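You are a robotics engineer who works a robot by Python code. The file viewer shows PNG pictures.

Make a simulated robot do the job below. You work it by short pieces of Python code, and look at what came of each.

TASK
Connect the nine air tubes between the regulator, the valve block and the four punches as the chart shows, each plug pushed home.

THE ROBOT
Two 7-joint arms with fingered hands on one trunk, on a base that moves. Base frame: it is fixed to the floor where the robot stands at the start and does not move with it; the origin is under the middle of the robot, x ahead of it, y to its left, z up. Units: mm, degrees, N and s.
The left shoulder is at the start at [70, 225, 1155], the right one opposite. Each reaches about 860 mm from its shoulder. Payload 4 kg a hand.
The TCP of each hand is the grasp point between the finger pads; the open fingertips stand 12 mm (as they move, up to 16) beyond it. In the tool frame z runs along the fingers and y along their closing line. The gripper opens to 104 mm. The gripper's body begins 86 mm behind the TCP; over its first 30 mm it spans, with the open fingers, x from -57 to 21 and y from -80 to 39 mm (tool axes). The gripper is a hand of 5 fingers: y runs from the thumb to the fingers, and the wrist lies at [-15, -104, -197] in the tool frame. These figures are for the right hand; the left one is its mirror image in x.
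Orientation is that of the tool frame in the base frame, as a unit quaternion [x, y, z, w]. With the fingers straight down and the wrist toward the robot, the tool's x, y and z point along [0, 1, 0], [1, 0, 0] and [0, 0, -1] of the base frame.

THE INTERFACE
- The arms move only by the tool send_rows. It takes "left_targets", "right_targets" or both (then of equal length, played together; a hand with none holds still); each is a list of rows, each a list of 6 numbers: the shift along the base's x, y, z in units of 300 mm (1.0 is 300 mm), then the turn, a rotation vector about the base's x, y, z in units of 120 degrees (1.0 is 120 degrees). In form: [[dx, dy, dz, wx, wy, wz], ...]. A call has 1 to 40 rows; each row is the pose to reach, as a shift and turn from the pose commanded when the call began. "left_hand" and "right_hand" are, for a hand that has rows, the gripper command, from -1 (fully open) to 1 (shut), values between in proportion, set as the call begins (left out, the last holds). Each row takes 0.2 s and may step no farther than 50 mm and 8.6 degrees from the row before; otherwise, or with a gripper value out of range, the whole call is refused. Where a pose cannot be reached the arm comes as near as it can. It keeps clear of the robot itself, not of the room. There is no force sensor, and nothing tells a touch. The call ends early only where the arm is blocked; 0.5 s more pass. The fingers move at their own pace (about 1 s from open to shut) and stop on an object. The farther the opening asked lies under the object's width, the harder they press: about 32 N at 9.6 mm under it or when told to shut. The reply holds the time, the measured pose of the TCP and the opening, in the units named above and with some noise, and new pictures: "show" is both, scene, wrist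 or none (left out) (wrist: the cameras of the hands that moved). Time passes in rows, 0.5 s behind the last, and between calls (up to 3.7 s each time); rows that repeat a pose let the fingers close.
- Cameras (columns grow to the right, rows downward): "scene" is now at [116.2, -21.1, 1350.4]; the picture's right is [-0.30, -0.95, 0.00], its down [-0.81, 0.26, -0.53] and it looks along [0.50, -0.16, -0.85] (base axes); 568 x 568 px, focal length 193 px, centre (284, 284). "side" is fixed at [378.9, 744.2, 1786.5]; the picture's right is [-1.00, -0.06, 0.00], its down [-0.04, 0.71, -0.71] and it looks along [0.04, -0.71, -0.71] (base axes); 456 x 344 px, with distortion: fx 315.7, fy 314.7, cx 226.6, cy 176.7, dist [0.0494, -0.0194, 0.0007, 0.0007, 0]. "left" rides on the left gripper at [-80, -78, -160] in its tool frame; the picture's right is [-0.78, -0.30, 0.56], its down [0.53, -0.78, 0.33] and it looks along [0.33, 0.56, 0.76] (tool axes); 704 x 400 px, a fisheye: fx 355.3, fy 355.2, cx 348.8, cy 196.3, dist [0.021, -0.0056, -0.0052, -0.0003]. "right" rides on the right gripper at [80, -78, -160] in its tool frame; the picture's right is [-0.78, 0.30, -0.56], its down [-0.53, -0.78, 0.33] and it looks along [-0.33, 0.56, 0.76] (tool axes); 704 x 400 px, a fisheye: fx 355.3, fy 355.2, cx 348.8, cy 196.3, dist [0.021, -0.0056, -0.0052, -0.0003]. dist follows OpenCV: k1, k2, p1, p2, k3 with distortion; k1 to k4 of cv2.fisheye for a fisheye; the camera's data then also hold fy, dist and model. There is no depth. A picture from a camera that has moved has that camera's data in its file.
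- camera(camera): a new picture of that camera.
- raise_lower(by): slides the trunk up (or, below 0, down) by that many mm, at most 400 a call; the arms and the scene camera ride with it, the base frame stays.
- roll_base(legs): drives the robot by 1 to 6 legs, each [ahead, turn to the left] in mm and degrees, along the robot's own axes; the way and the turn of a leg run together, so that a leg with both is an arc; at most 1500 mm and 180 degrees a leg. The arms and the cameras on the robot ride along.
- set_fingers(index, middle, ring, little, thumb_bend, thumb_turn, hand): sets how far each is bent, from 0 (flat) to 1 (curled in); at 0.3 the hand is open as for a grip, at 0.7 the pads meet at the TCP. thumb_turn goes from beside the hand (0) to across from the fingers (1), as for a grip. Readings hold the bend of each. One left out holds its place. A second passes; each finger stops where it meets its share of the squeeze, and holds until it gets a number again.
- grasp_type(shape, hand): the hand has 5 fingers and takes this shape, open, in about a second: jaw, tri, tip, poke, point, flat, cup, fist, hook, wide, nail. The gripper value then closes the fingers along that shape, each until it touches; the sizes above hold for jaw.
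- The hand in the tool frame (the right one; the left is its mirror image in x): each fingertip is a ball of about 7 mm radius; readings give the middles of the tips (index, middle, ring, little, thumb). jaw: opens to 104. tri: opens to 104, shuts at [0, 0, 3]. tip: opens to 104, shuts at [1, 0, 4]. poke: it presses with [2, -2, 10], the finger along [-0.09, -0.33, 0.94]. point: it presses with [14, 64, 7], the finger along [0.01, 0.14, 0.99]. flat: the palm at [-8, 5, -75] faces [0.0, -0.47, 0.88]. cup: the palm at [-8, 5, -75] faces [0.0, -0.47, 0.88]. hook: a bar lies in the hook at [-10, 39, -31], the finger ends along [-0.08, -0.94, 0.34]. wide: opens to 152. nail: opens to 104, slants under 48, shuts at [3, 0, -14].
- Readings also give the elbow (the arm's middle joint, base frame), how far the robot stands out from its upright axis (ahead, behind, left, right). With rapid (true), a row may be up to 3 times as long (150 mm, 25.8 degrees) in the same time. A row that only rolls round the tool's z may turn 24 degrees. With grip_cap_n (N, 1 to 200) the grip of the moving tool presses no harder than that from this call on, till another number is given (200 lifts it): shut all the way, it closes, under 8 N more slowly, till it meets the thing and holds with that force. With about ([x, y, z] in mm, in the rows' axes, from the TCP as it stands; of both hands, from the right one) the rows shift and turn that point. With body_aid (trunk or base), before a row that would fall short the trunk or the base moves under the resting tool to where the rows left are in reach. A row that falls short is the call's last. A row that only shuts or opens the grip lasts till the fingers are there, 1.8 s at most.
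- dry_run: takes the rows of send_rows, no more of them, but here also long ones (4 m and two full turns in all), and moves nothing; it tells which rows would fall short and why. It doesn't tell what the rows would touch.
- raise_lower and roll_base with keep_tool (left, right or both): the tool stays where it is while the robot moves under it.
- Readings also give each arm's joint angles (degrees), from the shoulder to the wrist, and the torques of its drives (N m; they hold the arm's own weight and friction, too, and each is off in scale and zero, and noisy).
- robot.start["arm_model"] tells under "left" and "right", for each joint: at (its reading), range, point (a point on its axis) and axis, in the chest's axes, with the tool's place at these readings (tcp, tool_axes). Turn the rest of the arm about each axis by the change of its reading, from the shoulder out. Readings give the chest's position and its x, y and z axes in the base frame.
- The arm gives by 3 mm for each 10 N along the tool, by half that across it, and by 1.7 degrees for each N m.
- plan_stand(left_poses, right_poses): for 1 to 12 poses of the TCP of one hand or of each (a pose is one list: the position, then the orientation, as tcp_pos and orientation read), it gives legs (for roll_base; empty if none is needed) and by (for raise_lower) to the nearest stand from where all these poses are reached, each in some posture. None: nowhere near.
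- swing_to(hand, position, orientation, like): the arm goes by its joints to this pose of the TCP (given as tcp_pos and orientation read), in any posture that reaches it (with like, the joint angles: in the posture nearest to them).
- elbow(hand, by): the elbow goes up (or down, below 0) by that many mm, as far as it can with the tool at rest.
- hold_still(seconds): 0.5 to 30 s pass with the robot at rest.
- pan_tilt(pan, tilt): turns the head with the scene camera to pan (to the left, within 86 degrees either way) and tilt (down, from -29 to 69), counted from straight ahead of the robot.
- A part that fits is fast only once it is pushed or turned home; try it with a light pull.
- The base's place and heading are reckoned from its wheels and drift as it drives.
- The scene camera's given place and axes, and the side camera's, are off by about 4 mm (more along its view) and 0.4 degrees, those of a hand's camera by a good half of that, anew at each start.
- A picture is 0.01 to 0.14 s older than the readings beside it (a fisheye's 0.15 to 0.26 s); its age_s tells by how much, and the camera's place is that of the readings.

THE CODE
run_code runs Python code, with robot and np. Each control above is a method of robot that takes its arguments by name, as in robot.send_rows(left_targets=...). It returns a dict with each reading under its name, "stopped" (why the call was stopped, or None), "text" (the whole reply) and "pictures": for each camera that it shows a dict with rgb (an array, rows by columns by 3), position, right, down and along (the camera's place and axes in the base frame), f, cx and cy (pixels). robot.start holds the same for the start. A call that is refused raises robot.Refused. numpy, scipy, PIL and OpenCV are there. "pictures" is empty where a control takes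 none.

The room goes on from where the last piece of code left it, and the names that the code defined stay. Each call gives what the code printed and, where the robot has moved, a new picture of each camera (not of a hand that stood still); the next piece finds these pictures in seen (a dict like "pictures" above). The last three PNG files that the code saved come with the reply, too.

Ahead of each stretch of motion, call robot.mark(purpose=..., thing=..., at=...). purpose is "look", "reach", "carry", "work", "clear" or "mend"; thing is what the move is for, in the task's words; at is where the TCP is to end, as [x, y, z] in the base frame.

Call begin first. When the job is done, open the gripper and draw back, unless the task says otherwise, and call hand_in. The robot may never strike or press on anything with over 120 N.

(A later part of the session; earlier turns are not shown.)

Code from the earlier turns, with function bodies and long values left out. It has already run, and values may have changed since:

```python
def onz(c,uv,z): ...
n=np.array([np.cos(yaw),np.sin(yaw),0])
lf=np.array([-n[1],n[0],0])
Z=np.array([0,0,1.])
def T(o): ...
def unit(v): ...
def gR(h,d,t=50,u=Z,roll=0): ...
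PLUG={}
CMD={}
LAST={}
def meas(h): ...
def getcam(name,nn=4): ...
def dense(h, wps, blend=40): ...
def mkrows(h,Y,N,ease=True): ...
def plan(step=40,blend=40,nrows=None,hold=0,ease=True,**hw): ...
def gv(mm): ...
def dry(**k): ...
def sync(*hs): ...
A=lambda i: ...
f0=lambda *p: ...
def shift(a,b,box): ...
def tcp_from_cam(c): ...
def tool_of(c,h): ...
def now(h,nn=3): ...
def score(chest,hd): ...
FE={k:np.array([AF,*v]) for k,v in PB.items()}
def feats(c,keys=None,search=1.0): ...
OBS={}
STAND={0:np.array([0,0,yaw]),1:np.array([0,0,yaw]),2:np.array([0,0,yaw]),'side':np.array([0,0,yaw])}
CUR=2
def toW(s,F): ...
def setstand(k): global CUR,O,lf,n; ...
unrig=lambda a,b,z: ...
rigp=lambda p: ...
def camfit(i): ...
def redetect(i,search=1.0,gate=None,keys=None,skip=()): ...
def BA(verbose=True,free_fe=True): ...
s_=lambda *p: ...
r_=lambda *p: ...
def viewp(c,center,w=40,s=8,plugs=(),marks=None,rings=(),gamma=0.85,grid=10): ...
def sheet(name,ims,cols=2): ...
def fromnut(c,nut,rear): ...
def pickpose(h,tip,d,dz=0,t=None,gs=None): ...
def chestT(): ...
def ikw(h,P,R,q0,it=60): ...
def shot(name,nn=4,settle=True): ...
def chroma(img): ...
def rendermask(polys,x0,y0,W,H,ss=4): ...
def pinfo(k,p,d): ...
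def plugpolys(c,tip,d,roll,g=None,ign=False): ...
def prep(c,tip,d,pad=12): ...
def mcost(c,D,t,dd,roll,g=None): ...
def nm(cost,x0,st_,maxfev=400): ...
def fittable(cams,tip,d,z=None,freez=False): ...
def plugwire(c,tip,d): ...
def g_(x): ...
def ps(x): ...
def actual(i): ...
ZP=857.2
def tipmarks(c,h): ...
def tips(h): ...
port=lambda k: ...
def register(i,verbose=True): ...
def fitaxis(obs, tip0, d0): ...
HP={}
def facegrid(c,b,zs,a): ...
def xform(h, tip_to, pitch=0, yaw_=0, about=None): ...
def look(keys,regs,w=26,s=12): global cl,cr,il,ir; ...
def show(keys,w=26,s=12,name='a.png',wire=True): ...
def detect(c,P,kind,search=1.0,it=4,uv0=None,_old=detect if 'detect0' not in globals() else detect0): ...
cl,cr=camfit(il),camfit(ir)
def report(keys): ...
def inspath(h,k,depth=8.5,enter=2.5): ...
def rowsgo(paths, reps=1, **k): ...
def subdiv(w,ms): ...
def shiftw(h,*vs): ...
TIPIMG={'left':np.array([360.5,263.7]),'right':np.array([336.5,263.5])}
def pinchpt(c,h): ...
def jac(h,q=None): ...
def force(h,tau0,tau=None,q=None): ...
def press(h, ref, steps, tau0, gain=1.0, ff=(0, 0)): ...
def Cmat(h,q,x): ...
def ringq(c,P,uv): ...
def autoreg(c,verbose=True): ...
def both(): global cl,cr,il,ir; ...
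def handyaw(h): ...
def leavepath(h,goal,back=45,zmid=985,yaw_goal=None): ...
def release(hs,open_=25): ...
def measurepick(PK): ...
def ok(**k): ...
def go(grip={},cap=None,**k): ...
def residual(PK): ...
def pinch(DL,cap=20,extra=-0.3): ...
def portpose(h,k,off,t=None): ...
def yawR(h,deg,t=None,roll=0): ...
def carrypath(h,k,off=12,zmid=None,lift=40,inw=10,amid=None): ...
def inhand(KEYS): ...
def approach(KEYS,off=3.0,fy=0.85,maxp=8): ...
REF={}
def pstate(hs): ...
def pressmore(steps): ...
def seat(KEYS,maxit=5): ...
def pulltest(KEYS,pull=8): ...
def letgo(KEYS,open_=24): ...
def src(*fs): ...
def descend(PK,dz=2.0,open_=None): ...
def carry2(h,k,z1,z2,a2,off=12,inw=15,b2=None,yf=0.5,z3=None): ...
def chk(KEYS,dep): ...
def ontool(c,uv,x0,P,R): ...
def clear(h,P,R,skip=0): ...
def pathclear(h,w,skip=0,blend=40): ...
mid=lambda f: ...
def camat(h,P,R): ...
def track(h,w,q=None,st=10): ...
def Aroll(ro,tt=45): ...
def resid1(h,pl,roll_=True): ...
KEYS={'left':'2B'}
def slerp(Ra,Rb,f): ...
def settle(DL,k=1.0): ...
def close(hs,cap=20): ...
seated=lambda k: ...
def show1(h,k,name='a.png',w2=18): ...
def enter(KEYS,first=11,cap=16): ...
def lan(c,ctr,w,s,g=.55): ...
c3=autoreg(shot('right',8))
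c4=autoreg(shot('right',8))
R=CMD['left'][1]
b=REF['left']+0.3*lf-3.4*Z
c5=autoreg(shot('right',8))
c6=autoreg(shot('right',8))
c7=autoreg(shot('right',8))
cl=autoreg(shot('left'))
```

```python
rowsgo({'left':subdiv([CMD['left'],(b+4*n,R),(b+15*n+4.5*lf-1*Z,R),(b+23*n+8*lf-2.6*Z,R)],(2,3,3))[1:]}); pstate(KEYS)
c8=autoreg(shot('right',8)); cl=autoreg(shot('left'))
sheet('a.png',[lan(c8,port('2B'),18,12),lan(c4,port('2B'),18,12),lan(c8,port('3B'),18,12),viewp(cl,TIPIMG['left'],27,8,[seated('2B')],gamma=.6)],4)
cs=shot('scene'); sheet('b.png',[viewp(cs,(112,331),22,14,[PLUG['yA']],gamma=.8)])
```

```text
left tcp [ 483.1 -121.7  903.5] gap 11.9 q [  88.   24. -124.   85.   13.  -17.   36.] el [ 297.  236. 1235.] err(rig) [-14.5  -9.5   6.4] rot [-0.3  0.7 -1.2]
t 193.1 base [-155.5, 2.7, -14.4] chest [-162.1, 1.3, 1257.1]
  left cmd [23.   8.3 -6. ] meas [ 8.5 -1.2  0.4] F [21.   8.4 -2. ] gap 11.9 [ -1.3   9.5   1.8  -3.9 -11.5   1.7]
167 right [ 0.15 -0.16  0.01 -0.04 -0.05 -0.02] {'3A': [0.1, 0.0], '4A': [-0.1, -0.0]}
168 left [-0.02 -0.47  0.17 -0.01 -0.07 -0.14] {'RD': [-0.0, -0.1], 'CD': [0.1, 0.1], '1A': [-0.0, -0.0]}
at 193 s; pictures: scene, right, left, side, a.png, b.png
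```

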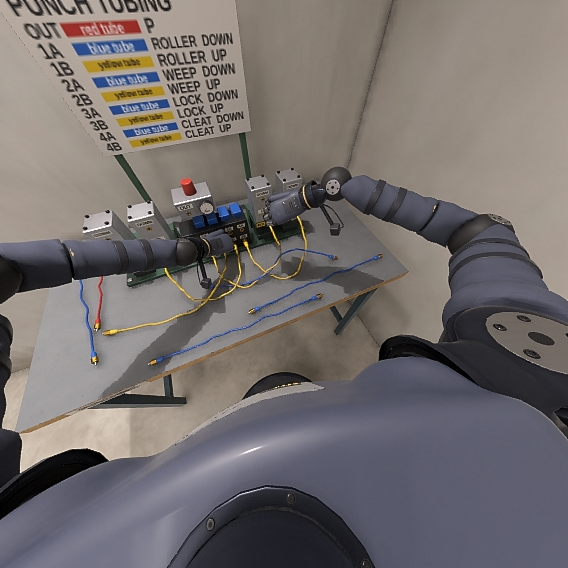

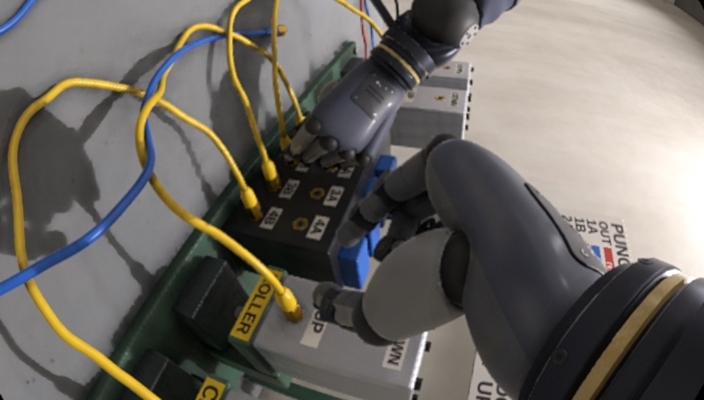

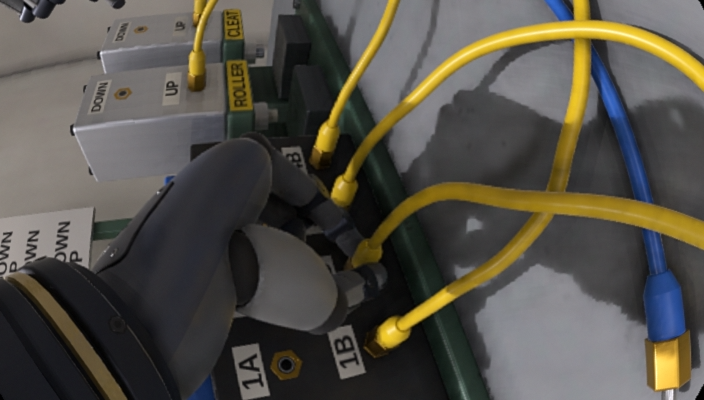

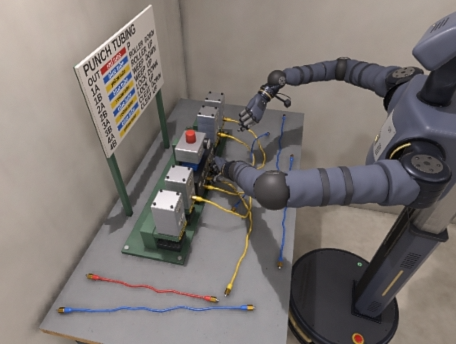

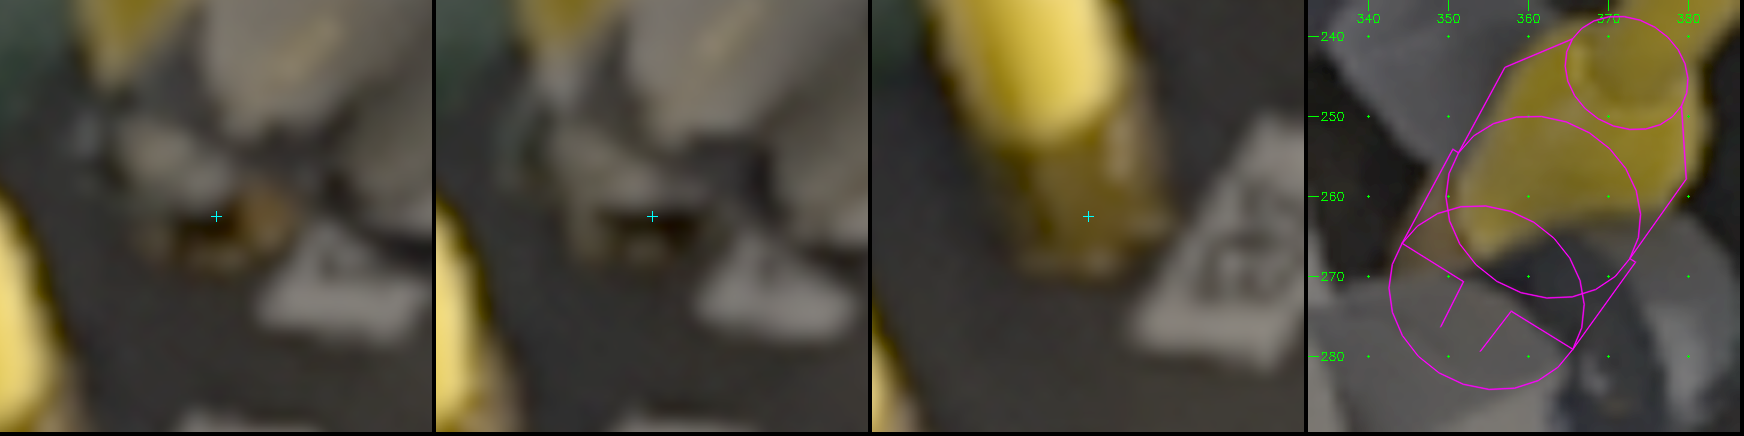

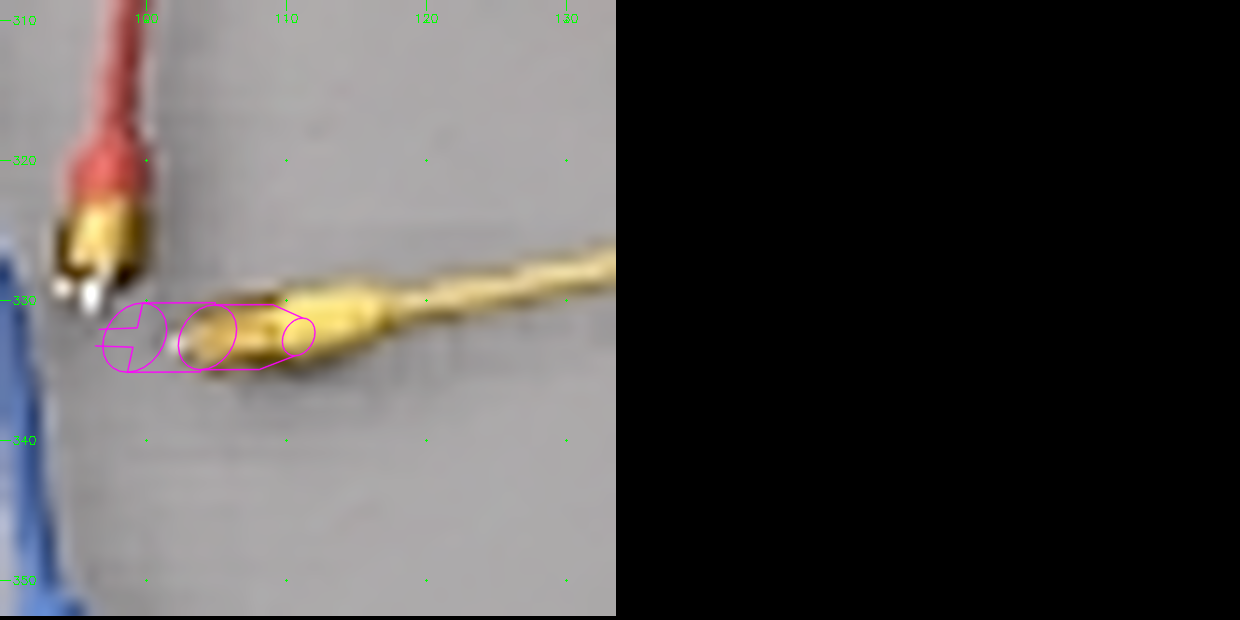

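```python
q=onz(cs,[(101.3,333.3),(117.7,330.5)],ZP); dA=unit(q[0]-q[1]); PLUG['yA']=(q.mean(0)+22.5*dA,dA); pinfo('A',*PLUG['yA'])
rowsgo({'left':[(b+26*n+9*lf-2.8*Z,R)]}); pstate(KEYS)
robot.mark(purpose='clear',thing='yellow plug at 2B',at=(b-25*n+33*Z).round().tolist())
rowsgo({'left':[(b+17*n+4.5*lf-1.2*Z,R),(b+9.5*n+1*lf,R)]})
rowsgo({'left':[(b+8*n+0.5*lf,R)]*2},left_hand=gv(23))
Pg,Rg=pickpose('left',*PLUG['yA'],dz=60); P,R=CMD['left']
for y1,t1,r1 in [(25,46,-5),(20,45,-15),(35,48,-10),(30,45,10)]:
    w=[(P-55*R[:,2],R),(unrig(400,110,1020),yawR('left',y1,t1,roll=r1)),(Pg+45*Z-60*lf+10*n,slerp(R,Rg,.9)),(Pg,Rg)]
    o=ok(step=36,left=w+[(Pg-60*Z,gR('left',dA,50,roll=-15))]); print(o)
    if o[0]: break
assert o[0]
robot.mark(purpose='reach',thing='free end of the yellow tube for WEEP UP',at=(Pg-60*Z).round().tolist())
go(step=36,left=w)
PK={'left':'yA'}; measurepick(PK)
sheet('b.png',[lan(cr,port(k)-10*n,20,10,.7) for k in ('1B','2B','3B','4B')],4)
```

```text
A [347.6 390.1 857.2] yaw 77.3 pitch 0.0
left tcp [ 483.6 -122.2  903.3] gap 12.8 q [  88.   23. -124.   84.   13.  -17.   36.] el [ 293.  235. 1236.] err(rig) [-16.9 -10.9   6.4] rot [-0.4  0.8 -1.4]
t 193.8 base [-155.4, 2.7, -14.4] chest [-161.5, 0.3, 1257.1]
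  left cmd [26.   9.3 -6.2] meas [ 9.1 -1.6  0.2] F [27.3  6.6 -3.7] gap 12.8 [ -1.8   9.3   2.3  -3.9 -11.5   1.7]
left tcp [ 481.3 -120.1  903.8] gap 11.2 q [  88.   24. -124.   86.   13.  -20.   36.] el [ 297.  237. 1238.] err(rig) [-3.  -1.2  4.1] rot [-0.   0.2 -0.5]
t 194.7 base [-155.1, 2.6, -14.4] chest [-155.9, 1.3, 1256.4]
left tcp [ 482.3 -120.9  902.2] gap 20.9 q [  88.   24. -123.   87.   13.  -21.   36.] el [ 298.  240. 1234.] err(rig) [-0.4 -1.4  2.5] rot [-0.  -0.1  0.1]
t 196.3 base [-155.3, 2.7, -14.4] chest [-156.1, 1.1, 1256.5]
(True, 'every row is in reach')
left tcp [390.  299.9 922.1] gap 22.9 q [  82.   69. -123.  124.    5.  -84.   59.] el [ 173.  460. 1228.] err(rig) [-0.7 -2.4  2.8] rot [-0.3 -0.2  0.1]
t 200.5 base [-155.3, 2.7, -14.4] chest [-157.9, 2.8, 1254.9]
170 left [ 0.35  0.41  0.59  0.12 -0.13  0.01] {'WD': [0.1, 0.1]}
171 right [ 0.22  0.17 -0.22 -0.03 -0.06  0.03] {'1A': [-0.0, -0.2], '2A': [0.0, -0.1], '3A': [0.1, 0.2], '4A': [-0.0, 0.1]}
[-1.6 -1.5  0. ] 31 yA [346.  388.6 857.2] yaw 76.3 pitch 0.0
at 200 s; pictures: scene, right, left, side, a.png, b.png
```

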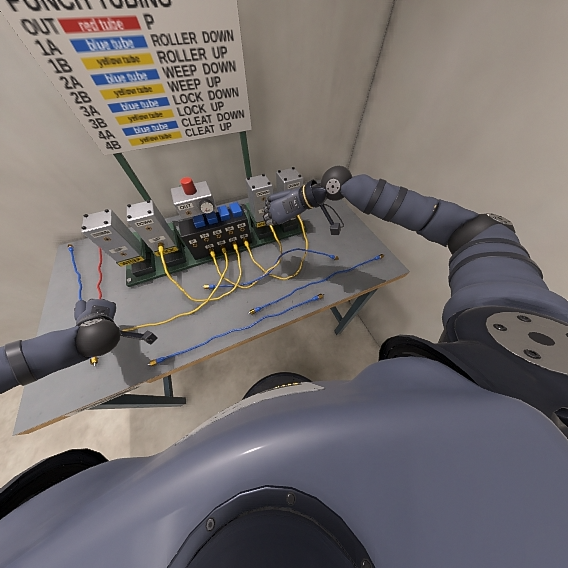

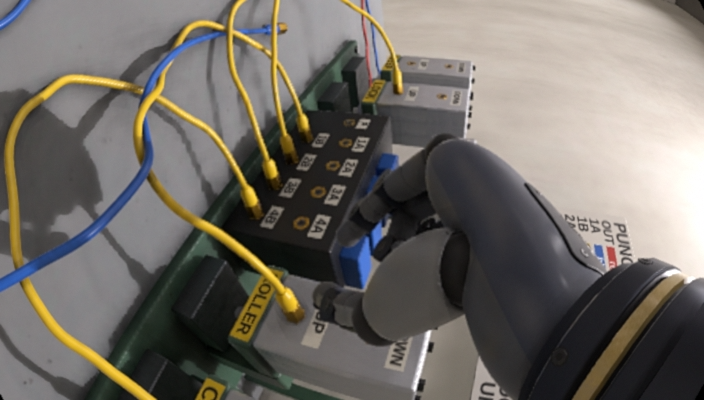

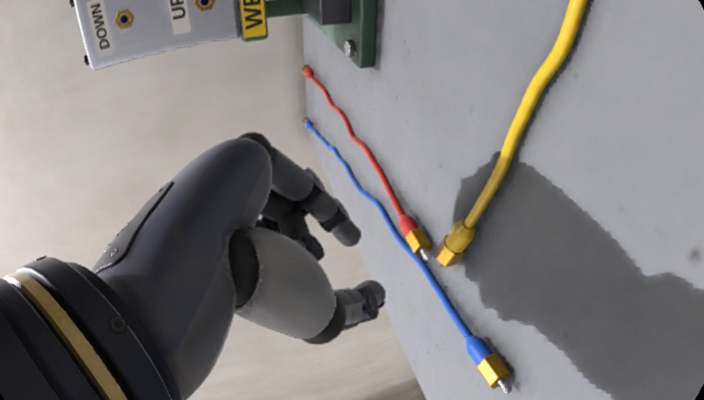

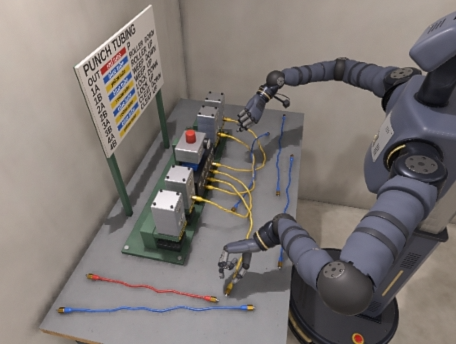

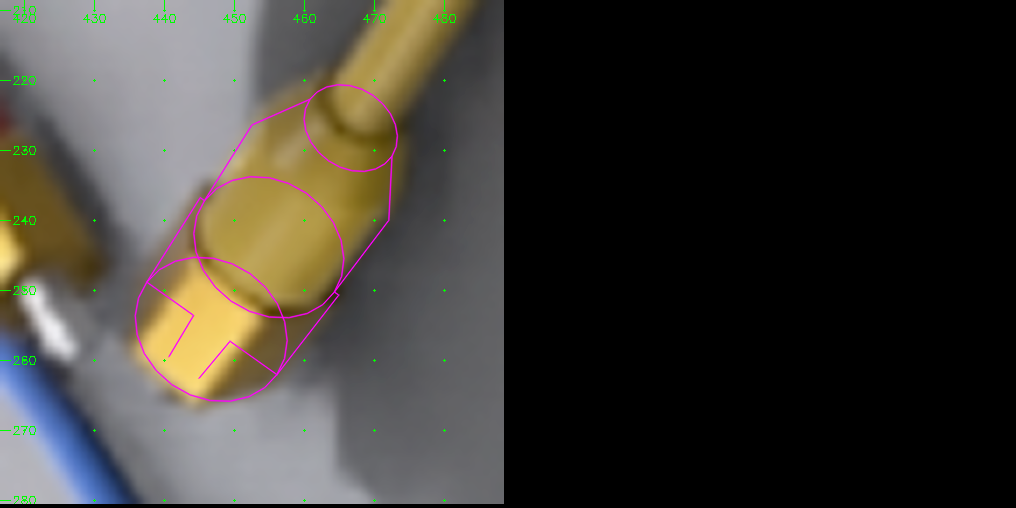

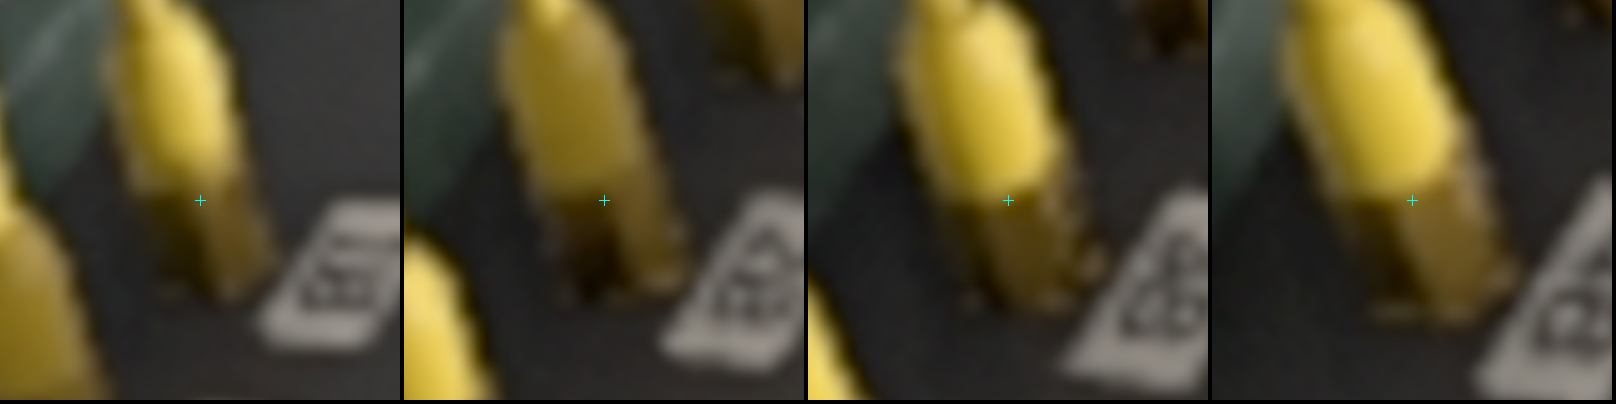

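```python
q=onz(cl,[(446.3,256.8),(468.3,223.5)],ZP); dA=unit(q[0]-q[1]); print(np.linalg.norm(q[0]-q[1])); PLUG['yA']=(q.mean(0)+26.75*dA,dA); pinfo('A',*PLUG['yA'])
descend(PK,dz=1.0,open_=28); dl,YA3=resid1('left',PLUG['yA']); print(LAST['left_fingertips'],LAST['left_bend'])
```

```text
40.956483968257125
A [345.4 387.9 857.2] yaw 77.2 pitch 0.0
left tcp [387.8 299.6 862.7] gap 26.3 q [  72.   64. -121.  116.   -1.  -83.   65.] el [ 185.  443. 1192.] err(rig) [-0.5 -0.9  2.4] rot [ 0.5  0.  -0.2]
t 202.0 base [-155.3, 2.7, -14.4] chest [-158.0, 2.9, 1254.7]
172 left [-0.01 -0.02  0.35  0.04 -0.04 -0.05] {'WD': [0.1, -0.1], 'WU': [-0.1, 0.1]}
173 right [ 0.01  0.18 -0.19  0.01 -0.03 -0.01] {'1A': [-0.0, -0.1], '2A': [0.1, 0.0], '3A': [-0.0, 0.1], '4A': [-0.1, 0.0]}
left plug moved [-0.3  0.4  1.2] to go: along -1.8 y 0.6 up -4.1
[[-0.6, 20.8, 4.0], [7.9, -2.9, -46.5], [25.3, -6.9, -54.2], [36.6, -8.2, -61.6], [0.1, -22.2, 2.5]] [0.59, 0.93, 0.95, 0.96, 0.6, 1.0]
at 202 s; pictures: scene, left, side, a.png
```

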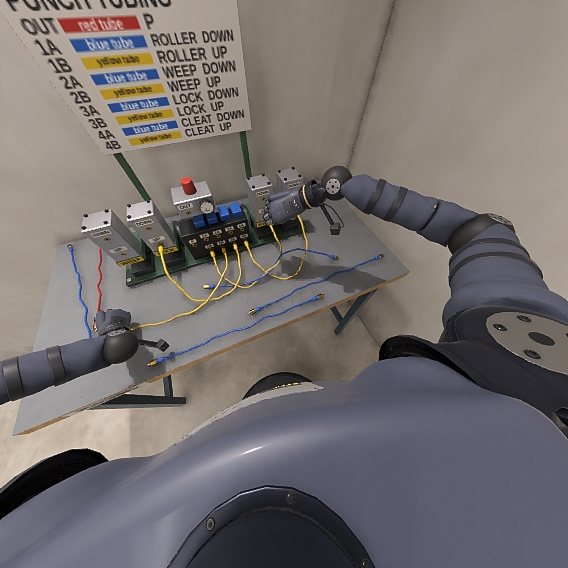

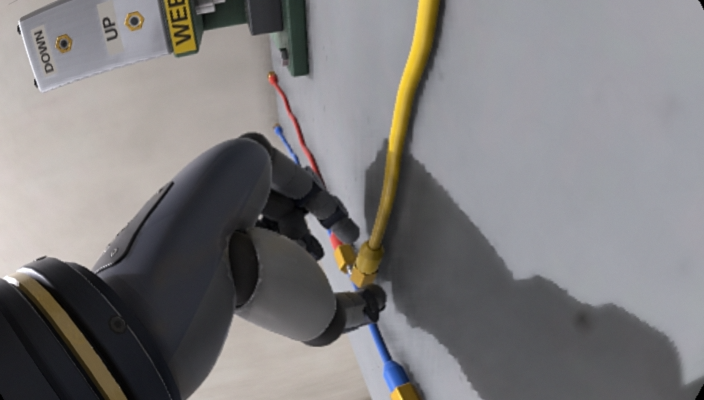

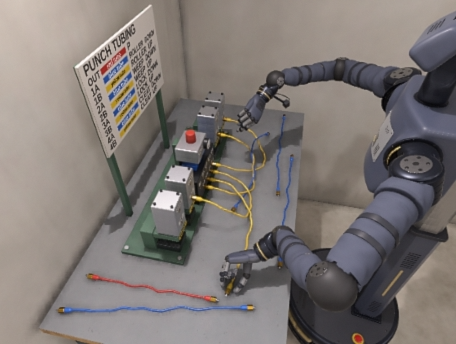

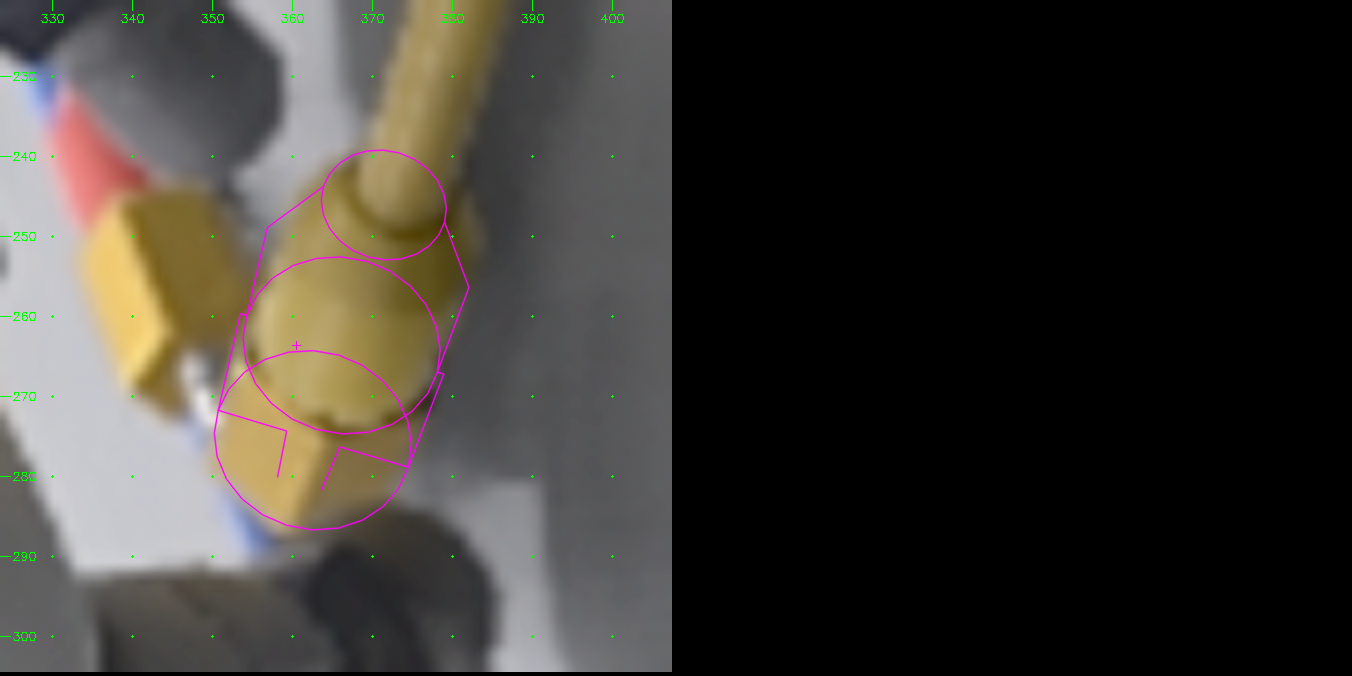

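```python
settle({'left':dl+0.4*Z+0.5*YA3[1]}); dl,YA3=resid1('left',YA3)
if abs(dl[2])<1.8: close(['left'],cap=15); print(LAST['left_fingertips'],LAST['left_bend'])
```

```text
left tcp [387.2 297.1 860.3] gap 26.3 q [  71.   63. -121.  116.   -1.  -83.   65.] el [ 185.  444. 1193.] err(rig) [-1.  -2.1  3.6] rot [ 0.4 -0.  -0.2]
t 202.4 base [-155.3, 2.7, -14.4] chest [-158.0, 2.7, 1254.7]
174 left [-0.25  0.86  0.74  0.26 -0.05  0.08] {'WD': [0.2, -0.1], 'WU': [-0.1, 0.1]}
175 right [ 0.22  0.08  0.03 -0.   -0.04  0.03] {'P': [0.0, -0.1], '1A': [-0.4, -0.1], '2A': [0.3, 0.2], '3A': [0.2, 0.1], '4A': [-0.1, -0.1]}
left plug moved [-0.3 -0.8  1.1] to go: along 0.1 y 1.3 up -1.8
at 202 s; pictures: scene, side, a.png
```

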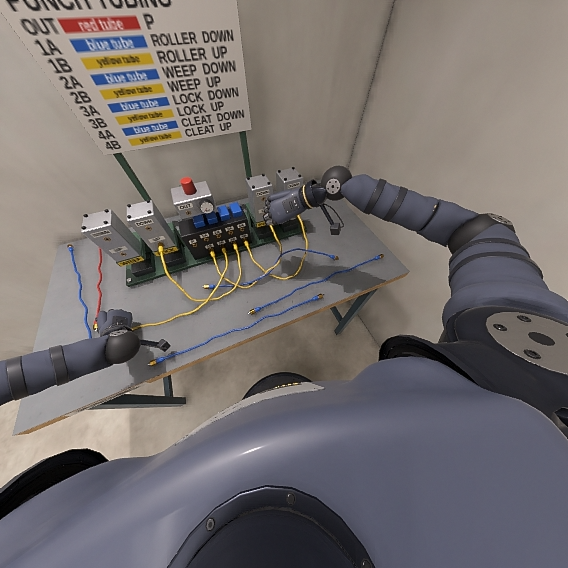

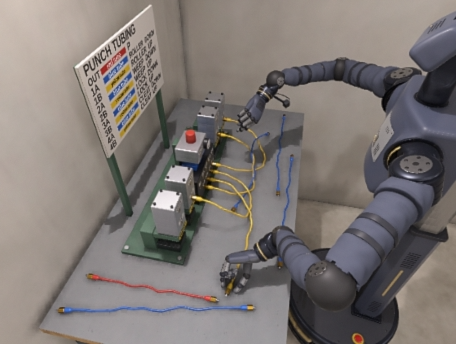

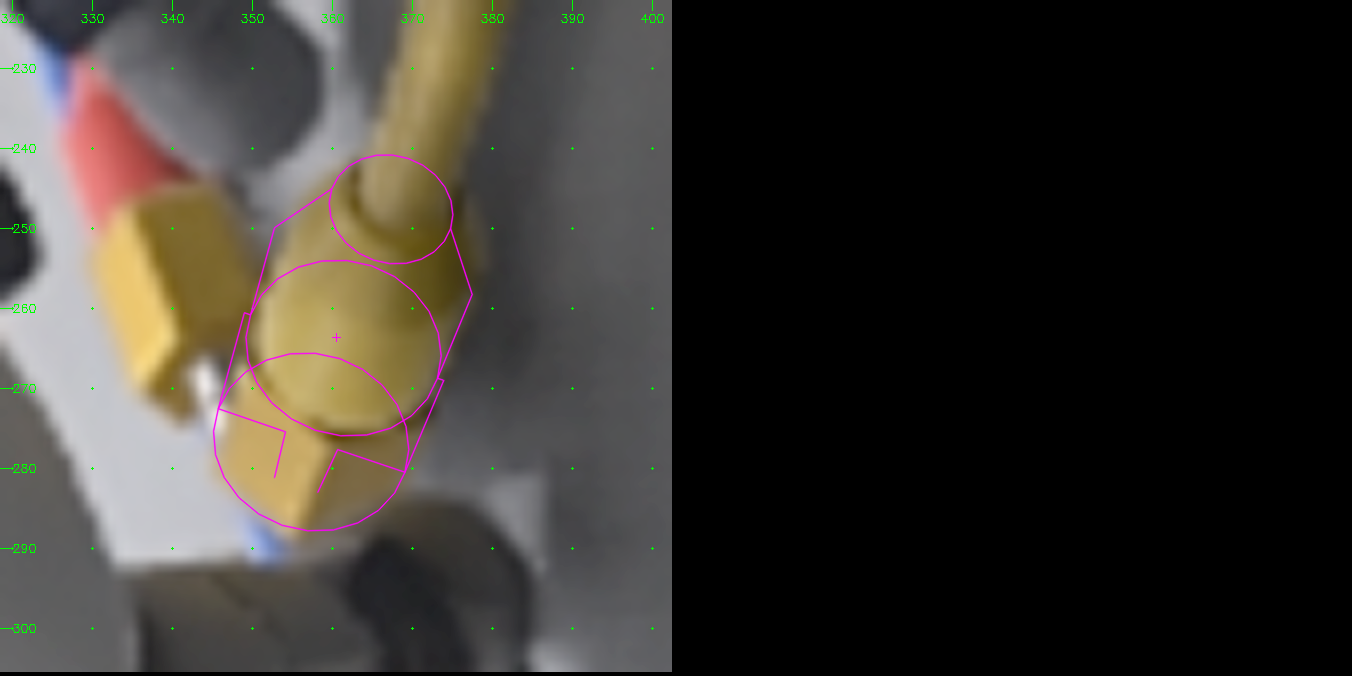

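```python
close(['left'],cap=15); print(LAST['left_fingertips'],LAST['left_bend'])
KEYS={'left':'WU'}; P,R=CMD['left']; Pe,Re=portpose('left','WU',12)
w=[(P+45*Z-12*lf,R),(unrig(375,290,975),yawR('left',42,46,roll=-3)),(Pe-40*n+4*Z,Re),(Pe,Re)]
print(pathclear('left',w,2),ok(step=26,left=w))
```

```text
left tcp [386.9 296.9 860.2] gap 17.6 q [  71.   63. -121.  116.   -1.  -83.   65.] el [ 185.  444. 1193.] err(rig) [-1.3 -2.3  3.5] rot [ 0.5  0.  -0.2]
t 203.9 base [-155.3, 2.7, -14.4] chest [-158.0, 2.7, 1254.7]
left [[-0.9, 11.8, 2.9], [-1.0, -11.6, 2.1]] [-0.7 24.7  0.8]
[[-0.9, 11.8, 2.9], [8.4, -2.7, -56.8], [25.3, -6.4, -64.6], [35.6, -7.5, -69.0], [-1.0, -11.6, 2.1]] [0.67, 0.99, 1.0, 1.0, 0.64, 1.0]
((3.1, 'table', (3, 32, -12)), 0.0) (True, 'every row is in reach')
at 204 s; pictures: scene, left, side, a.png
```

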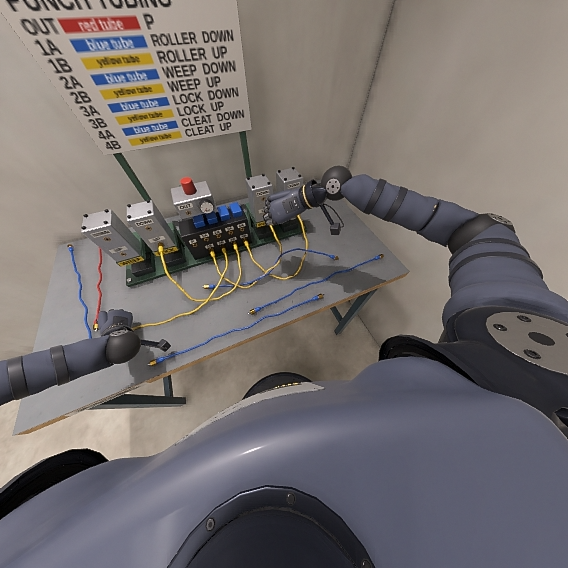

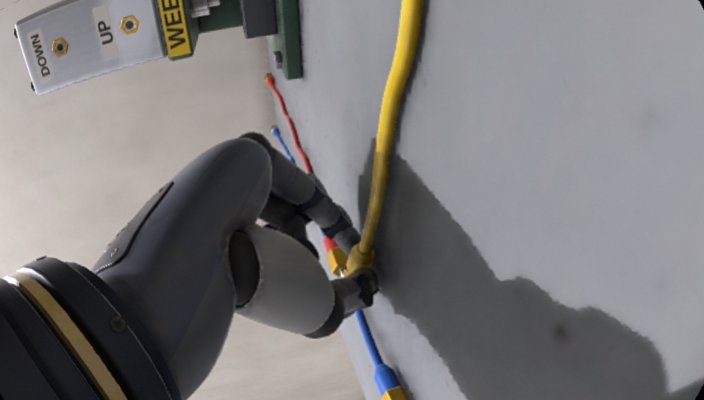

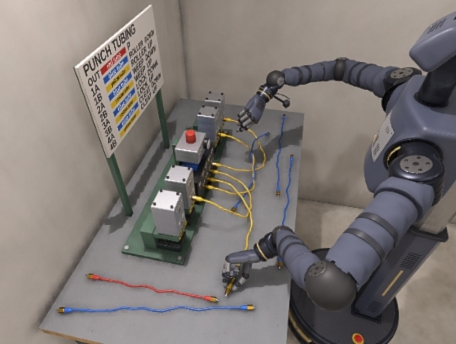

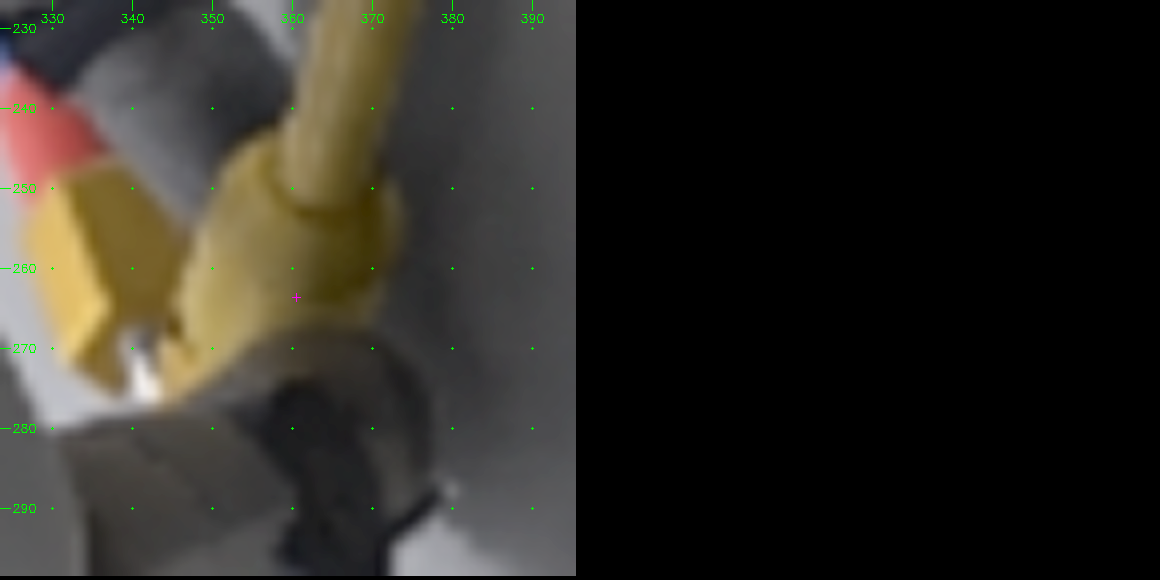

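```python
robot.mark(purpose='carry',thing='yellow tube to WEEP UP',at=Pe.round().tolist())
go(step=26,left=w); print(LAST['left_fingertips'],LAST['left_bend'])
inhand(KEYS); t,d=HP['left']
sheet('a.png',[viewp(cl,t-24*d,30,11,rings=[port('WU')],gamma=.65),viewp(cr,t-12*d,16,20,rings=[port('WU')],gamma=.8,grid=5)])
```

```text
left tcp [502.2 167.2 986.4] gap 17.6 q [  94.   71. -114.   98.  127.  -20. -103.] el [ 166.  464. 1254.] err(rig) [-1.3 -2.   2.1] rot [ 0.  -0.5  0.1]
t 208.8 base [-155.3, 2.7, -14.4] chest [-156.6, 1.8, 1252.0]
[[-0.9, 11.8, 2.9], [9.1, -2.4, -58.7], [24.4, -5.3, -65.3], [37.6, -6.0, -70.0], [-1.0, -11.6, 2.1]] [0.67, 1.0, 1.0, 1.0, 0.64, 1.0]
177 left [ 0.1  -0.05 -0.6  -0.06 -0.01 -0.03] {'OUT': [-0.3, 0.0], '1A': [0.3, -0.0]}
178 right [ 0.04  0.21 -0.1   0.04 -0.05 -0.03] {'1A': [-0.0, -0.2], '2A': [0.3, 0.5], '3A': [-0.2, -0.2], '4A': [-0.0, 0.1]}
left WU tip-port [-12.5  -1.1  -1.4] yaw -0.0 pitch 1.0 pinch-axis [-30.5  -1.1  -1.7]
at 209 s; pictures: scene, left, side, a.png
```

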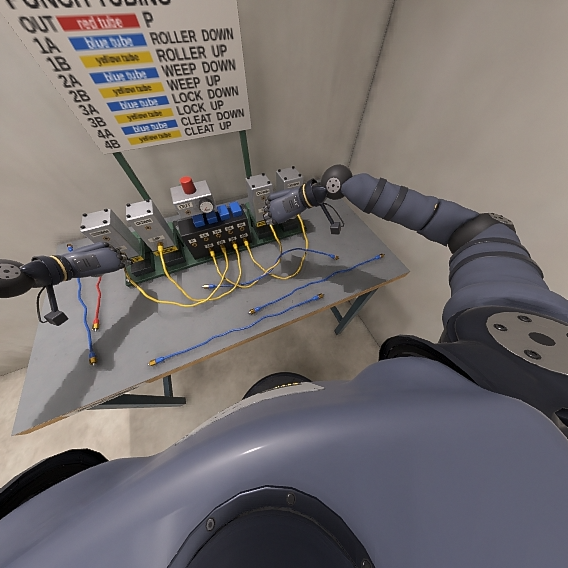

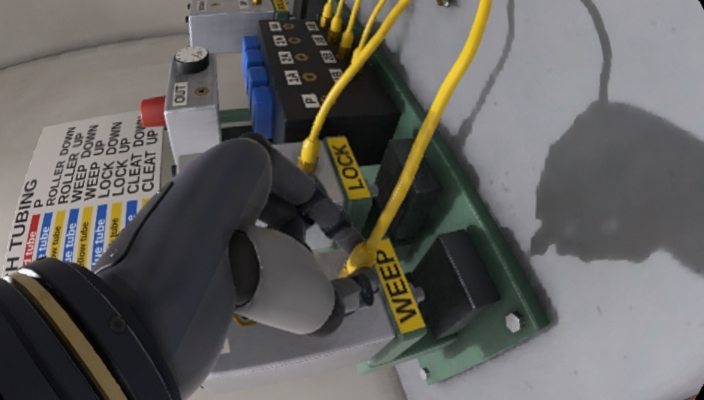

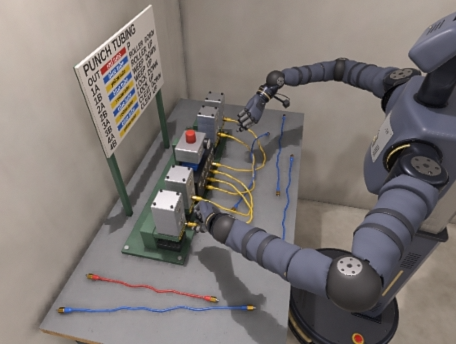

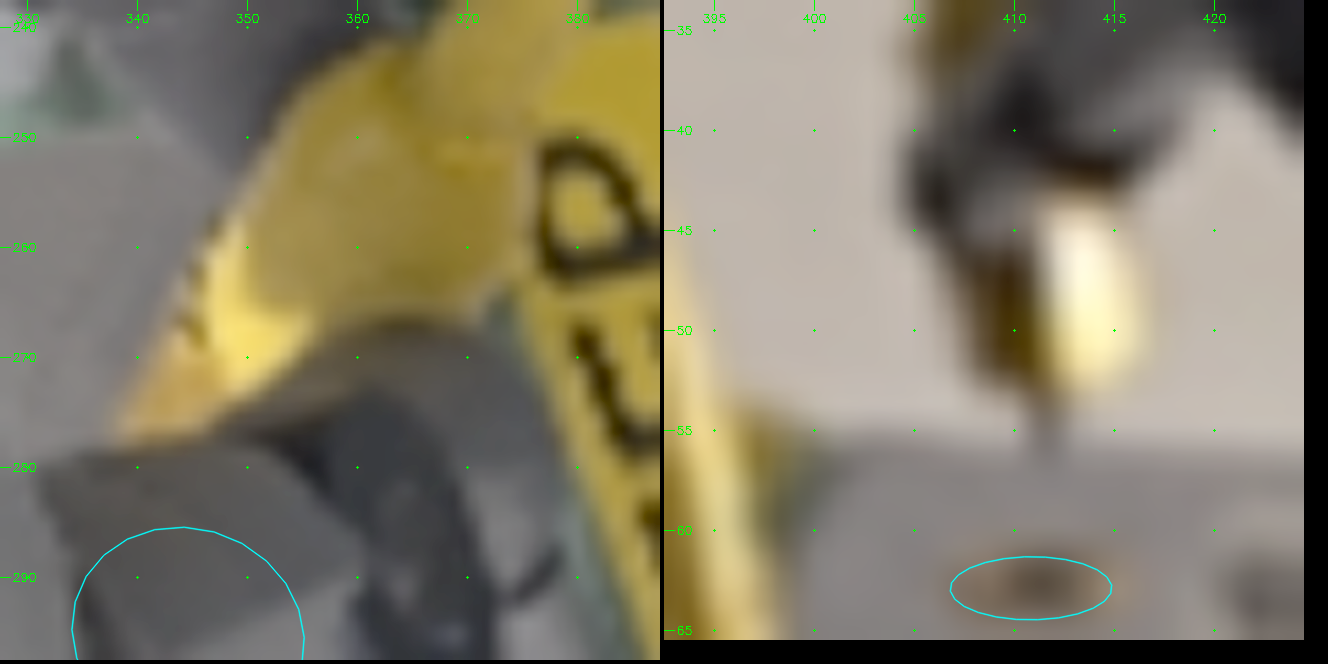

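```python
print([k for k in FE if '_' in k])
def addreg(c,obs={},auto=()):
    i=c['idx']
    for k in auto:
        uv=detect(c,toW(STAND[CUR],FE[k])[0],'bolt' if '_' in k else 'port',1.0)
        if uv is not None: OBS[i][k]=uv
    for k,v in obs.items(): OBS[i][k]=np.array(v,float)
    return register(i)
cr=addreg(cr,{'WU':(411.35,62.7)},['LD'])
cl=addreg(cl,{},['2A','3A'])
HP['left']=fitaxis([(cl,45,(370,245),1),(cl,24.7,(356.3,264.5),1),(cl,8.5,(347.5,277.5),2),(cr,0,(411.6,56.5),.35),(cr,8.5,(411.9,52.3),.4),(cr,45,(409.3,32),1.2)],*HP['left']); report(KEYS)
t,d=HP['left']
sheet('a.png',[viewp(cl,t-24*d,30,10,[HP['left']],rings=[port('WU')],gamma=.65),viewp(cr,t-12*d,16,19,[HP['left']],rings=[port('WU')],gamma=.8,grid=5),viewp(cl,port('LU')-20*n,25,12,[seated('LU')],gamma=.65)],3)
```

```text
['W_FL', 'W_FR', 'W_BL', 'W_BR', 'L_FL', 'L_FR', 'L_BL', 'L_BR', 'R_FL', 'R_FR', 'R_BL', 'R_BR', 'C_FL', 'C_FR', 'C_BL', 'C_BR']
178 right [ 0.28 -0.03  0.43  0.07  0.01  0.07] {'1A': [0.2, -0.2], '2A': [0.5, 0.4], '3A': [-0.2, -0.2], '4A': [-0.0, 0.1], 'LD': [-0.5, -0.1], 'WU': [-0.0, 0.1]}
177 left [ 0.1   0.27 -0.97 -0.12 -0.06 -0.03] {'OUT': [-0.3, 0.1], '1A': [0.1, 0.2], '2A': [0.2, -0.2], '3A': [0.1, -0.2]}
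res [-0.8  0.5  0.3 -0.2  0.1 -0.1  1.3  0.3 -1.6 -0.6 -1.4 -0. ]
left WU tip-port [-13.1  -2.9   2.1] yaw 0.3 pitch 8.0 pinch-axis [-30.9  -3.   -0.4]
at 209 s; pictures: a.png
```

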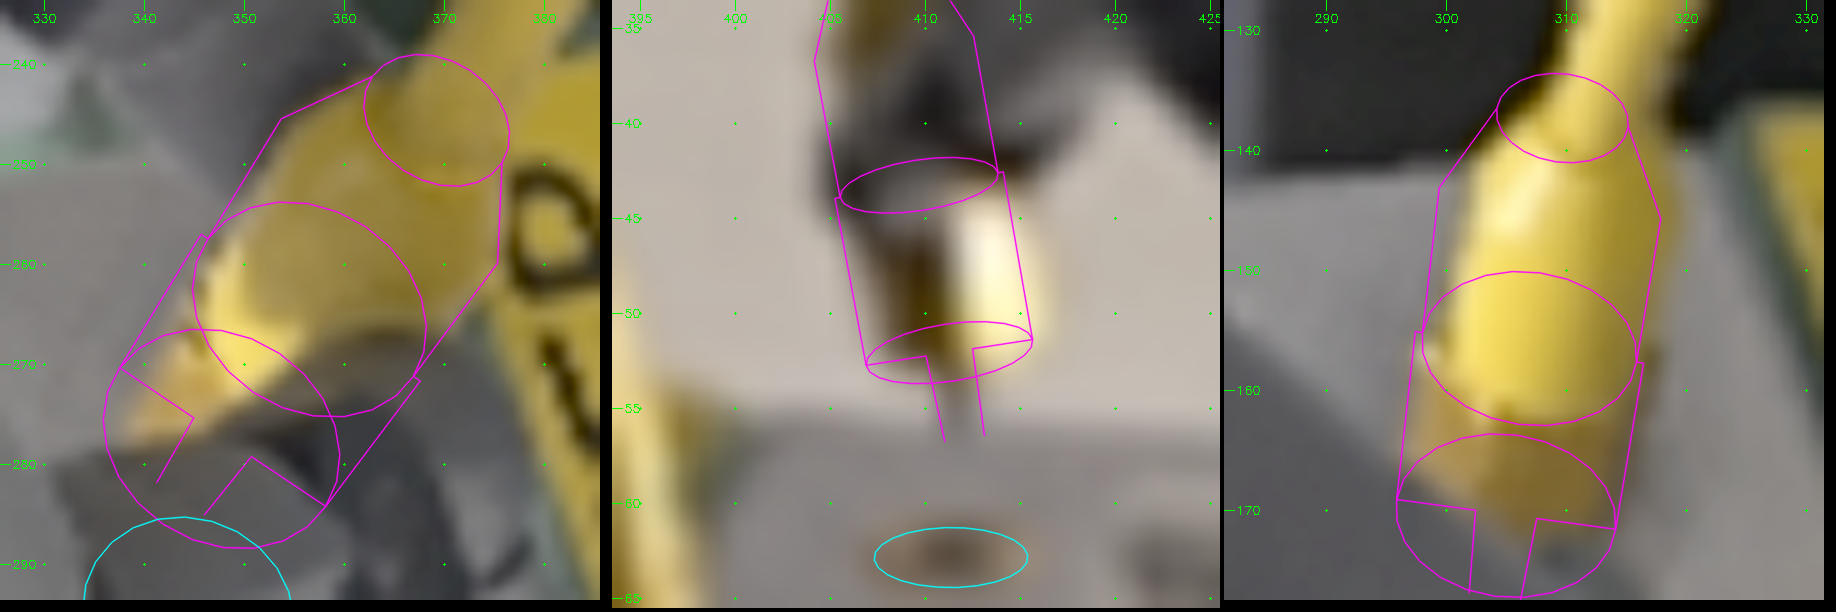

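```python
robot.mark(purpose='work',thing='yellow plug into WEEP UP',at=portpose('left','WU',-8.5)[0].round().tolist())
approach(KEYS,off=4.5,maxp=6); t,d=HP['left']
cr=addreg(cr,{},['LD','WU']); cl=addreg(cl,{},['1A','2A','3A'])
sheet('a.png',[viewp(cl,t-24*d,30,10,[HP['left']],rings=[port('WU')],gamma=.65),viewp(cr,t-12*d,16,19,[HP['left']],rings=[port('WU')],gamma=.8,grid=5),viewp(cr,t-12*d,16,19,gamma=.8,grid=5)],3)
```

```text
left tcp [511.4 170.  989.1] gap 17.6 q [  94.   68. -113.   92.  130.  -28. -101.] el [ 180.  456. 1255.] err(rig) [-1.2 -0.8  3.7] rot [ 0.2 -0.4 -0.1]
t 210.3 base [-155.3, 2.7, -14.4] chest [-156.6, 1.7, 1252.0]
179 left [-0.34 -0.11 -0.2  -0.04  0.1   0.02] {'OUT': [-0.0, -0.0]}
180 right [ 0.09  0.12 -0.1   0.02 -0.04 -0.01] {'1A': [-0.1, -0.1], '2A': [0.2, 0.1], '3A': [0.1, -0.0], '4A': [-0.1, 0.0]}
left WU tip-port [-4.5 -0.   0. ] yaw 0.0 pitch 2.0 pinch-axis [-22.5  -0.   -0.6]
180 right [ 0.2  -0.04  0.25  0.03 -0.02  0.14] {'1A': [0.1, -0.1], '2A': [0.3, 0.1], '3A': [0.1, -0.0], '4A': [-0.2, 0.1], 'LD': [-0.9, -0.3], 'WU': [0.1, 0.2]}
179 left [-0.36  0.   -0.78 -0.07 -0.    0.03] {'OUT': [-0.4, 0.2], '1A': [-0.0, -0.2], '2A': [0.0, -0.3], '3A': [0.4, 0.3]}
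at 210 s; pictures: scene, left, side, a.png
```

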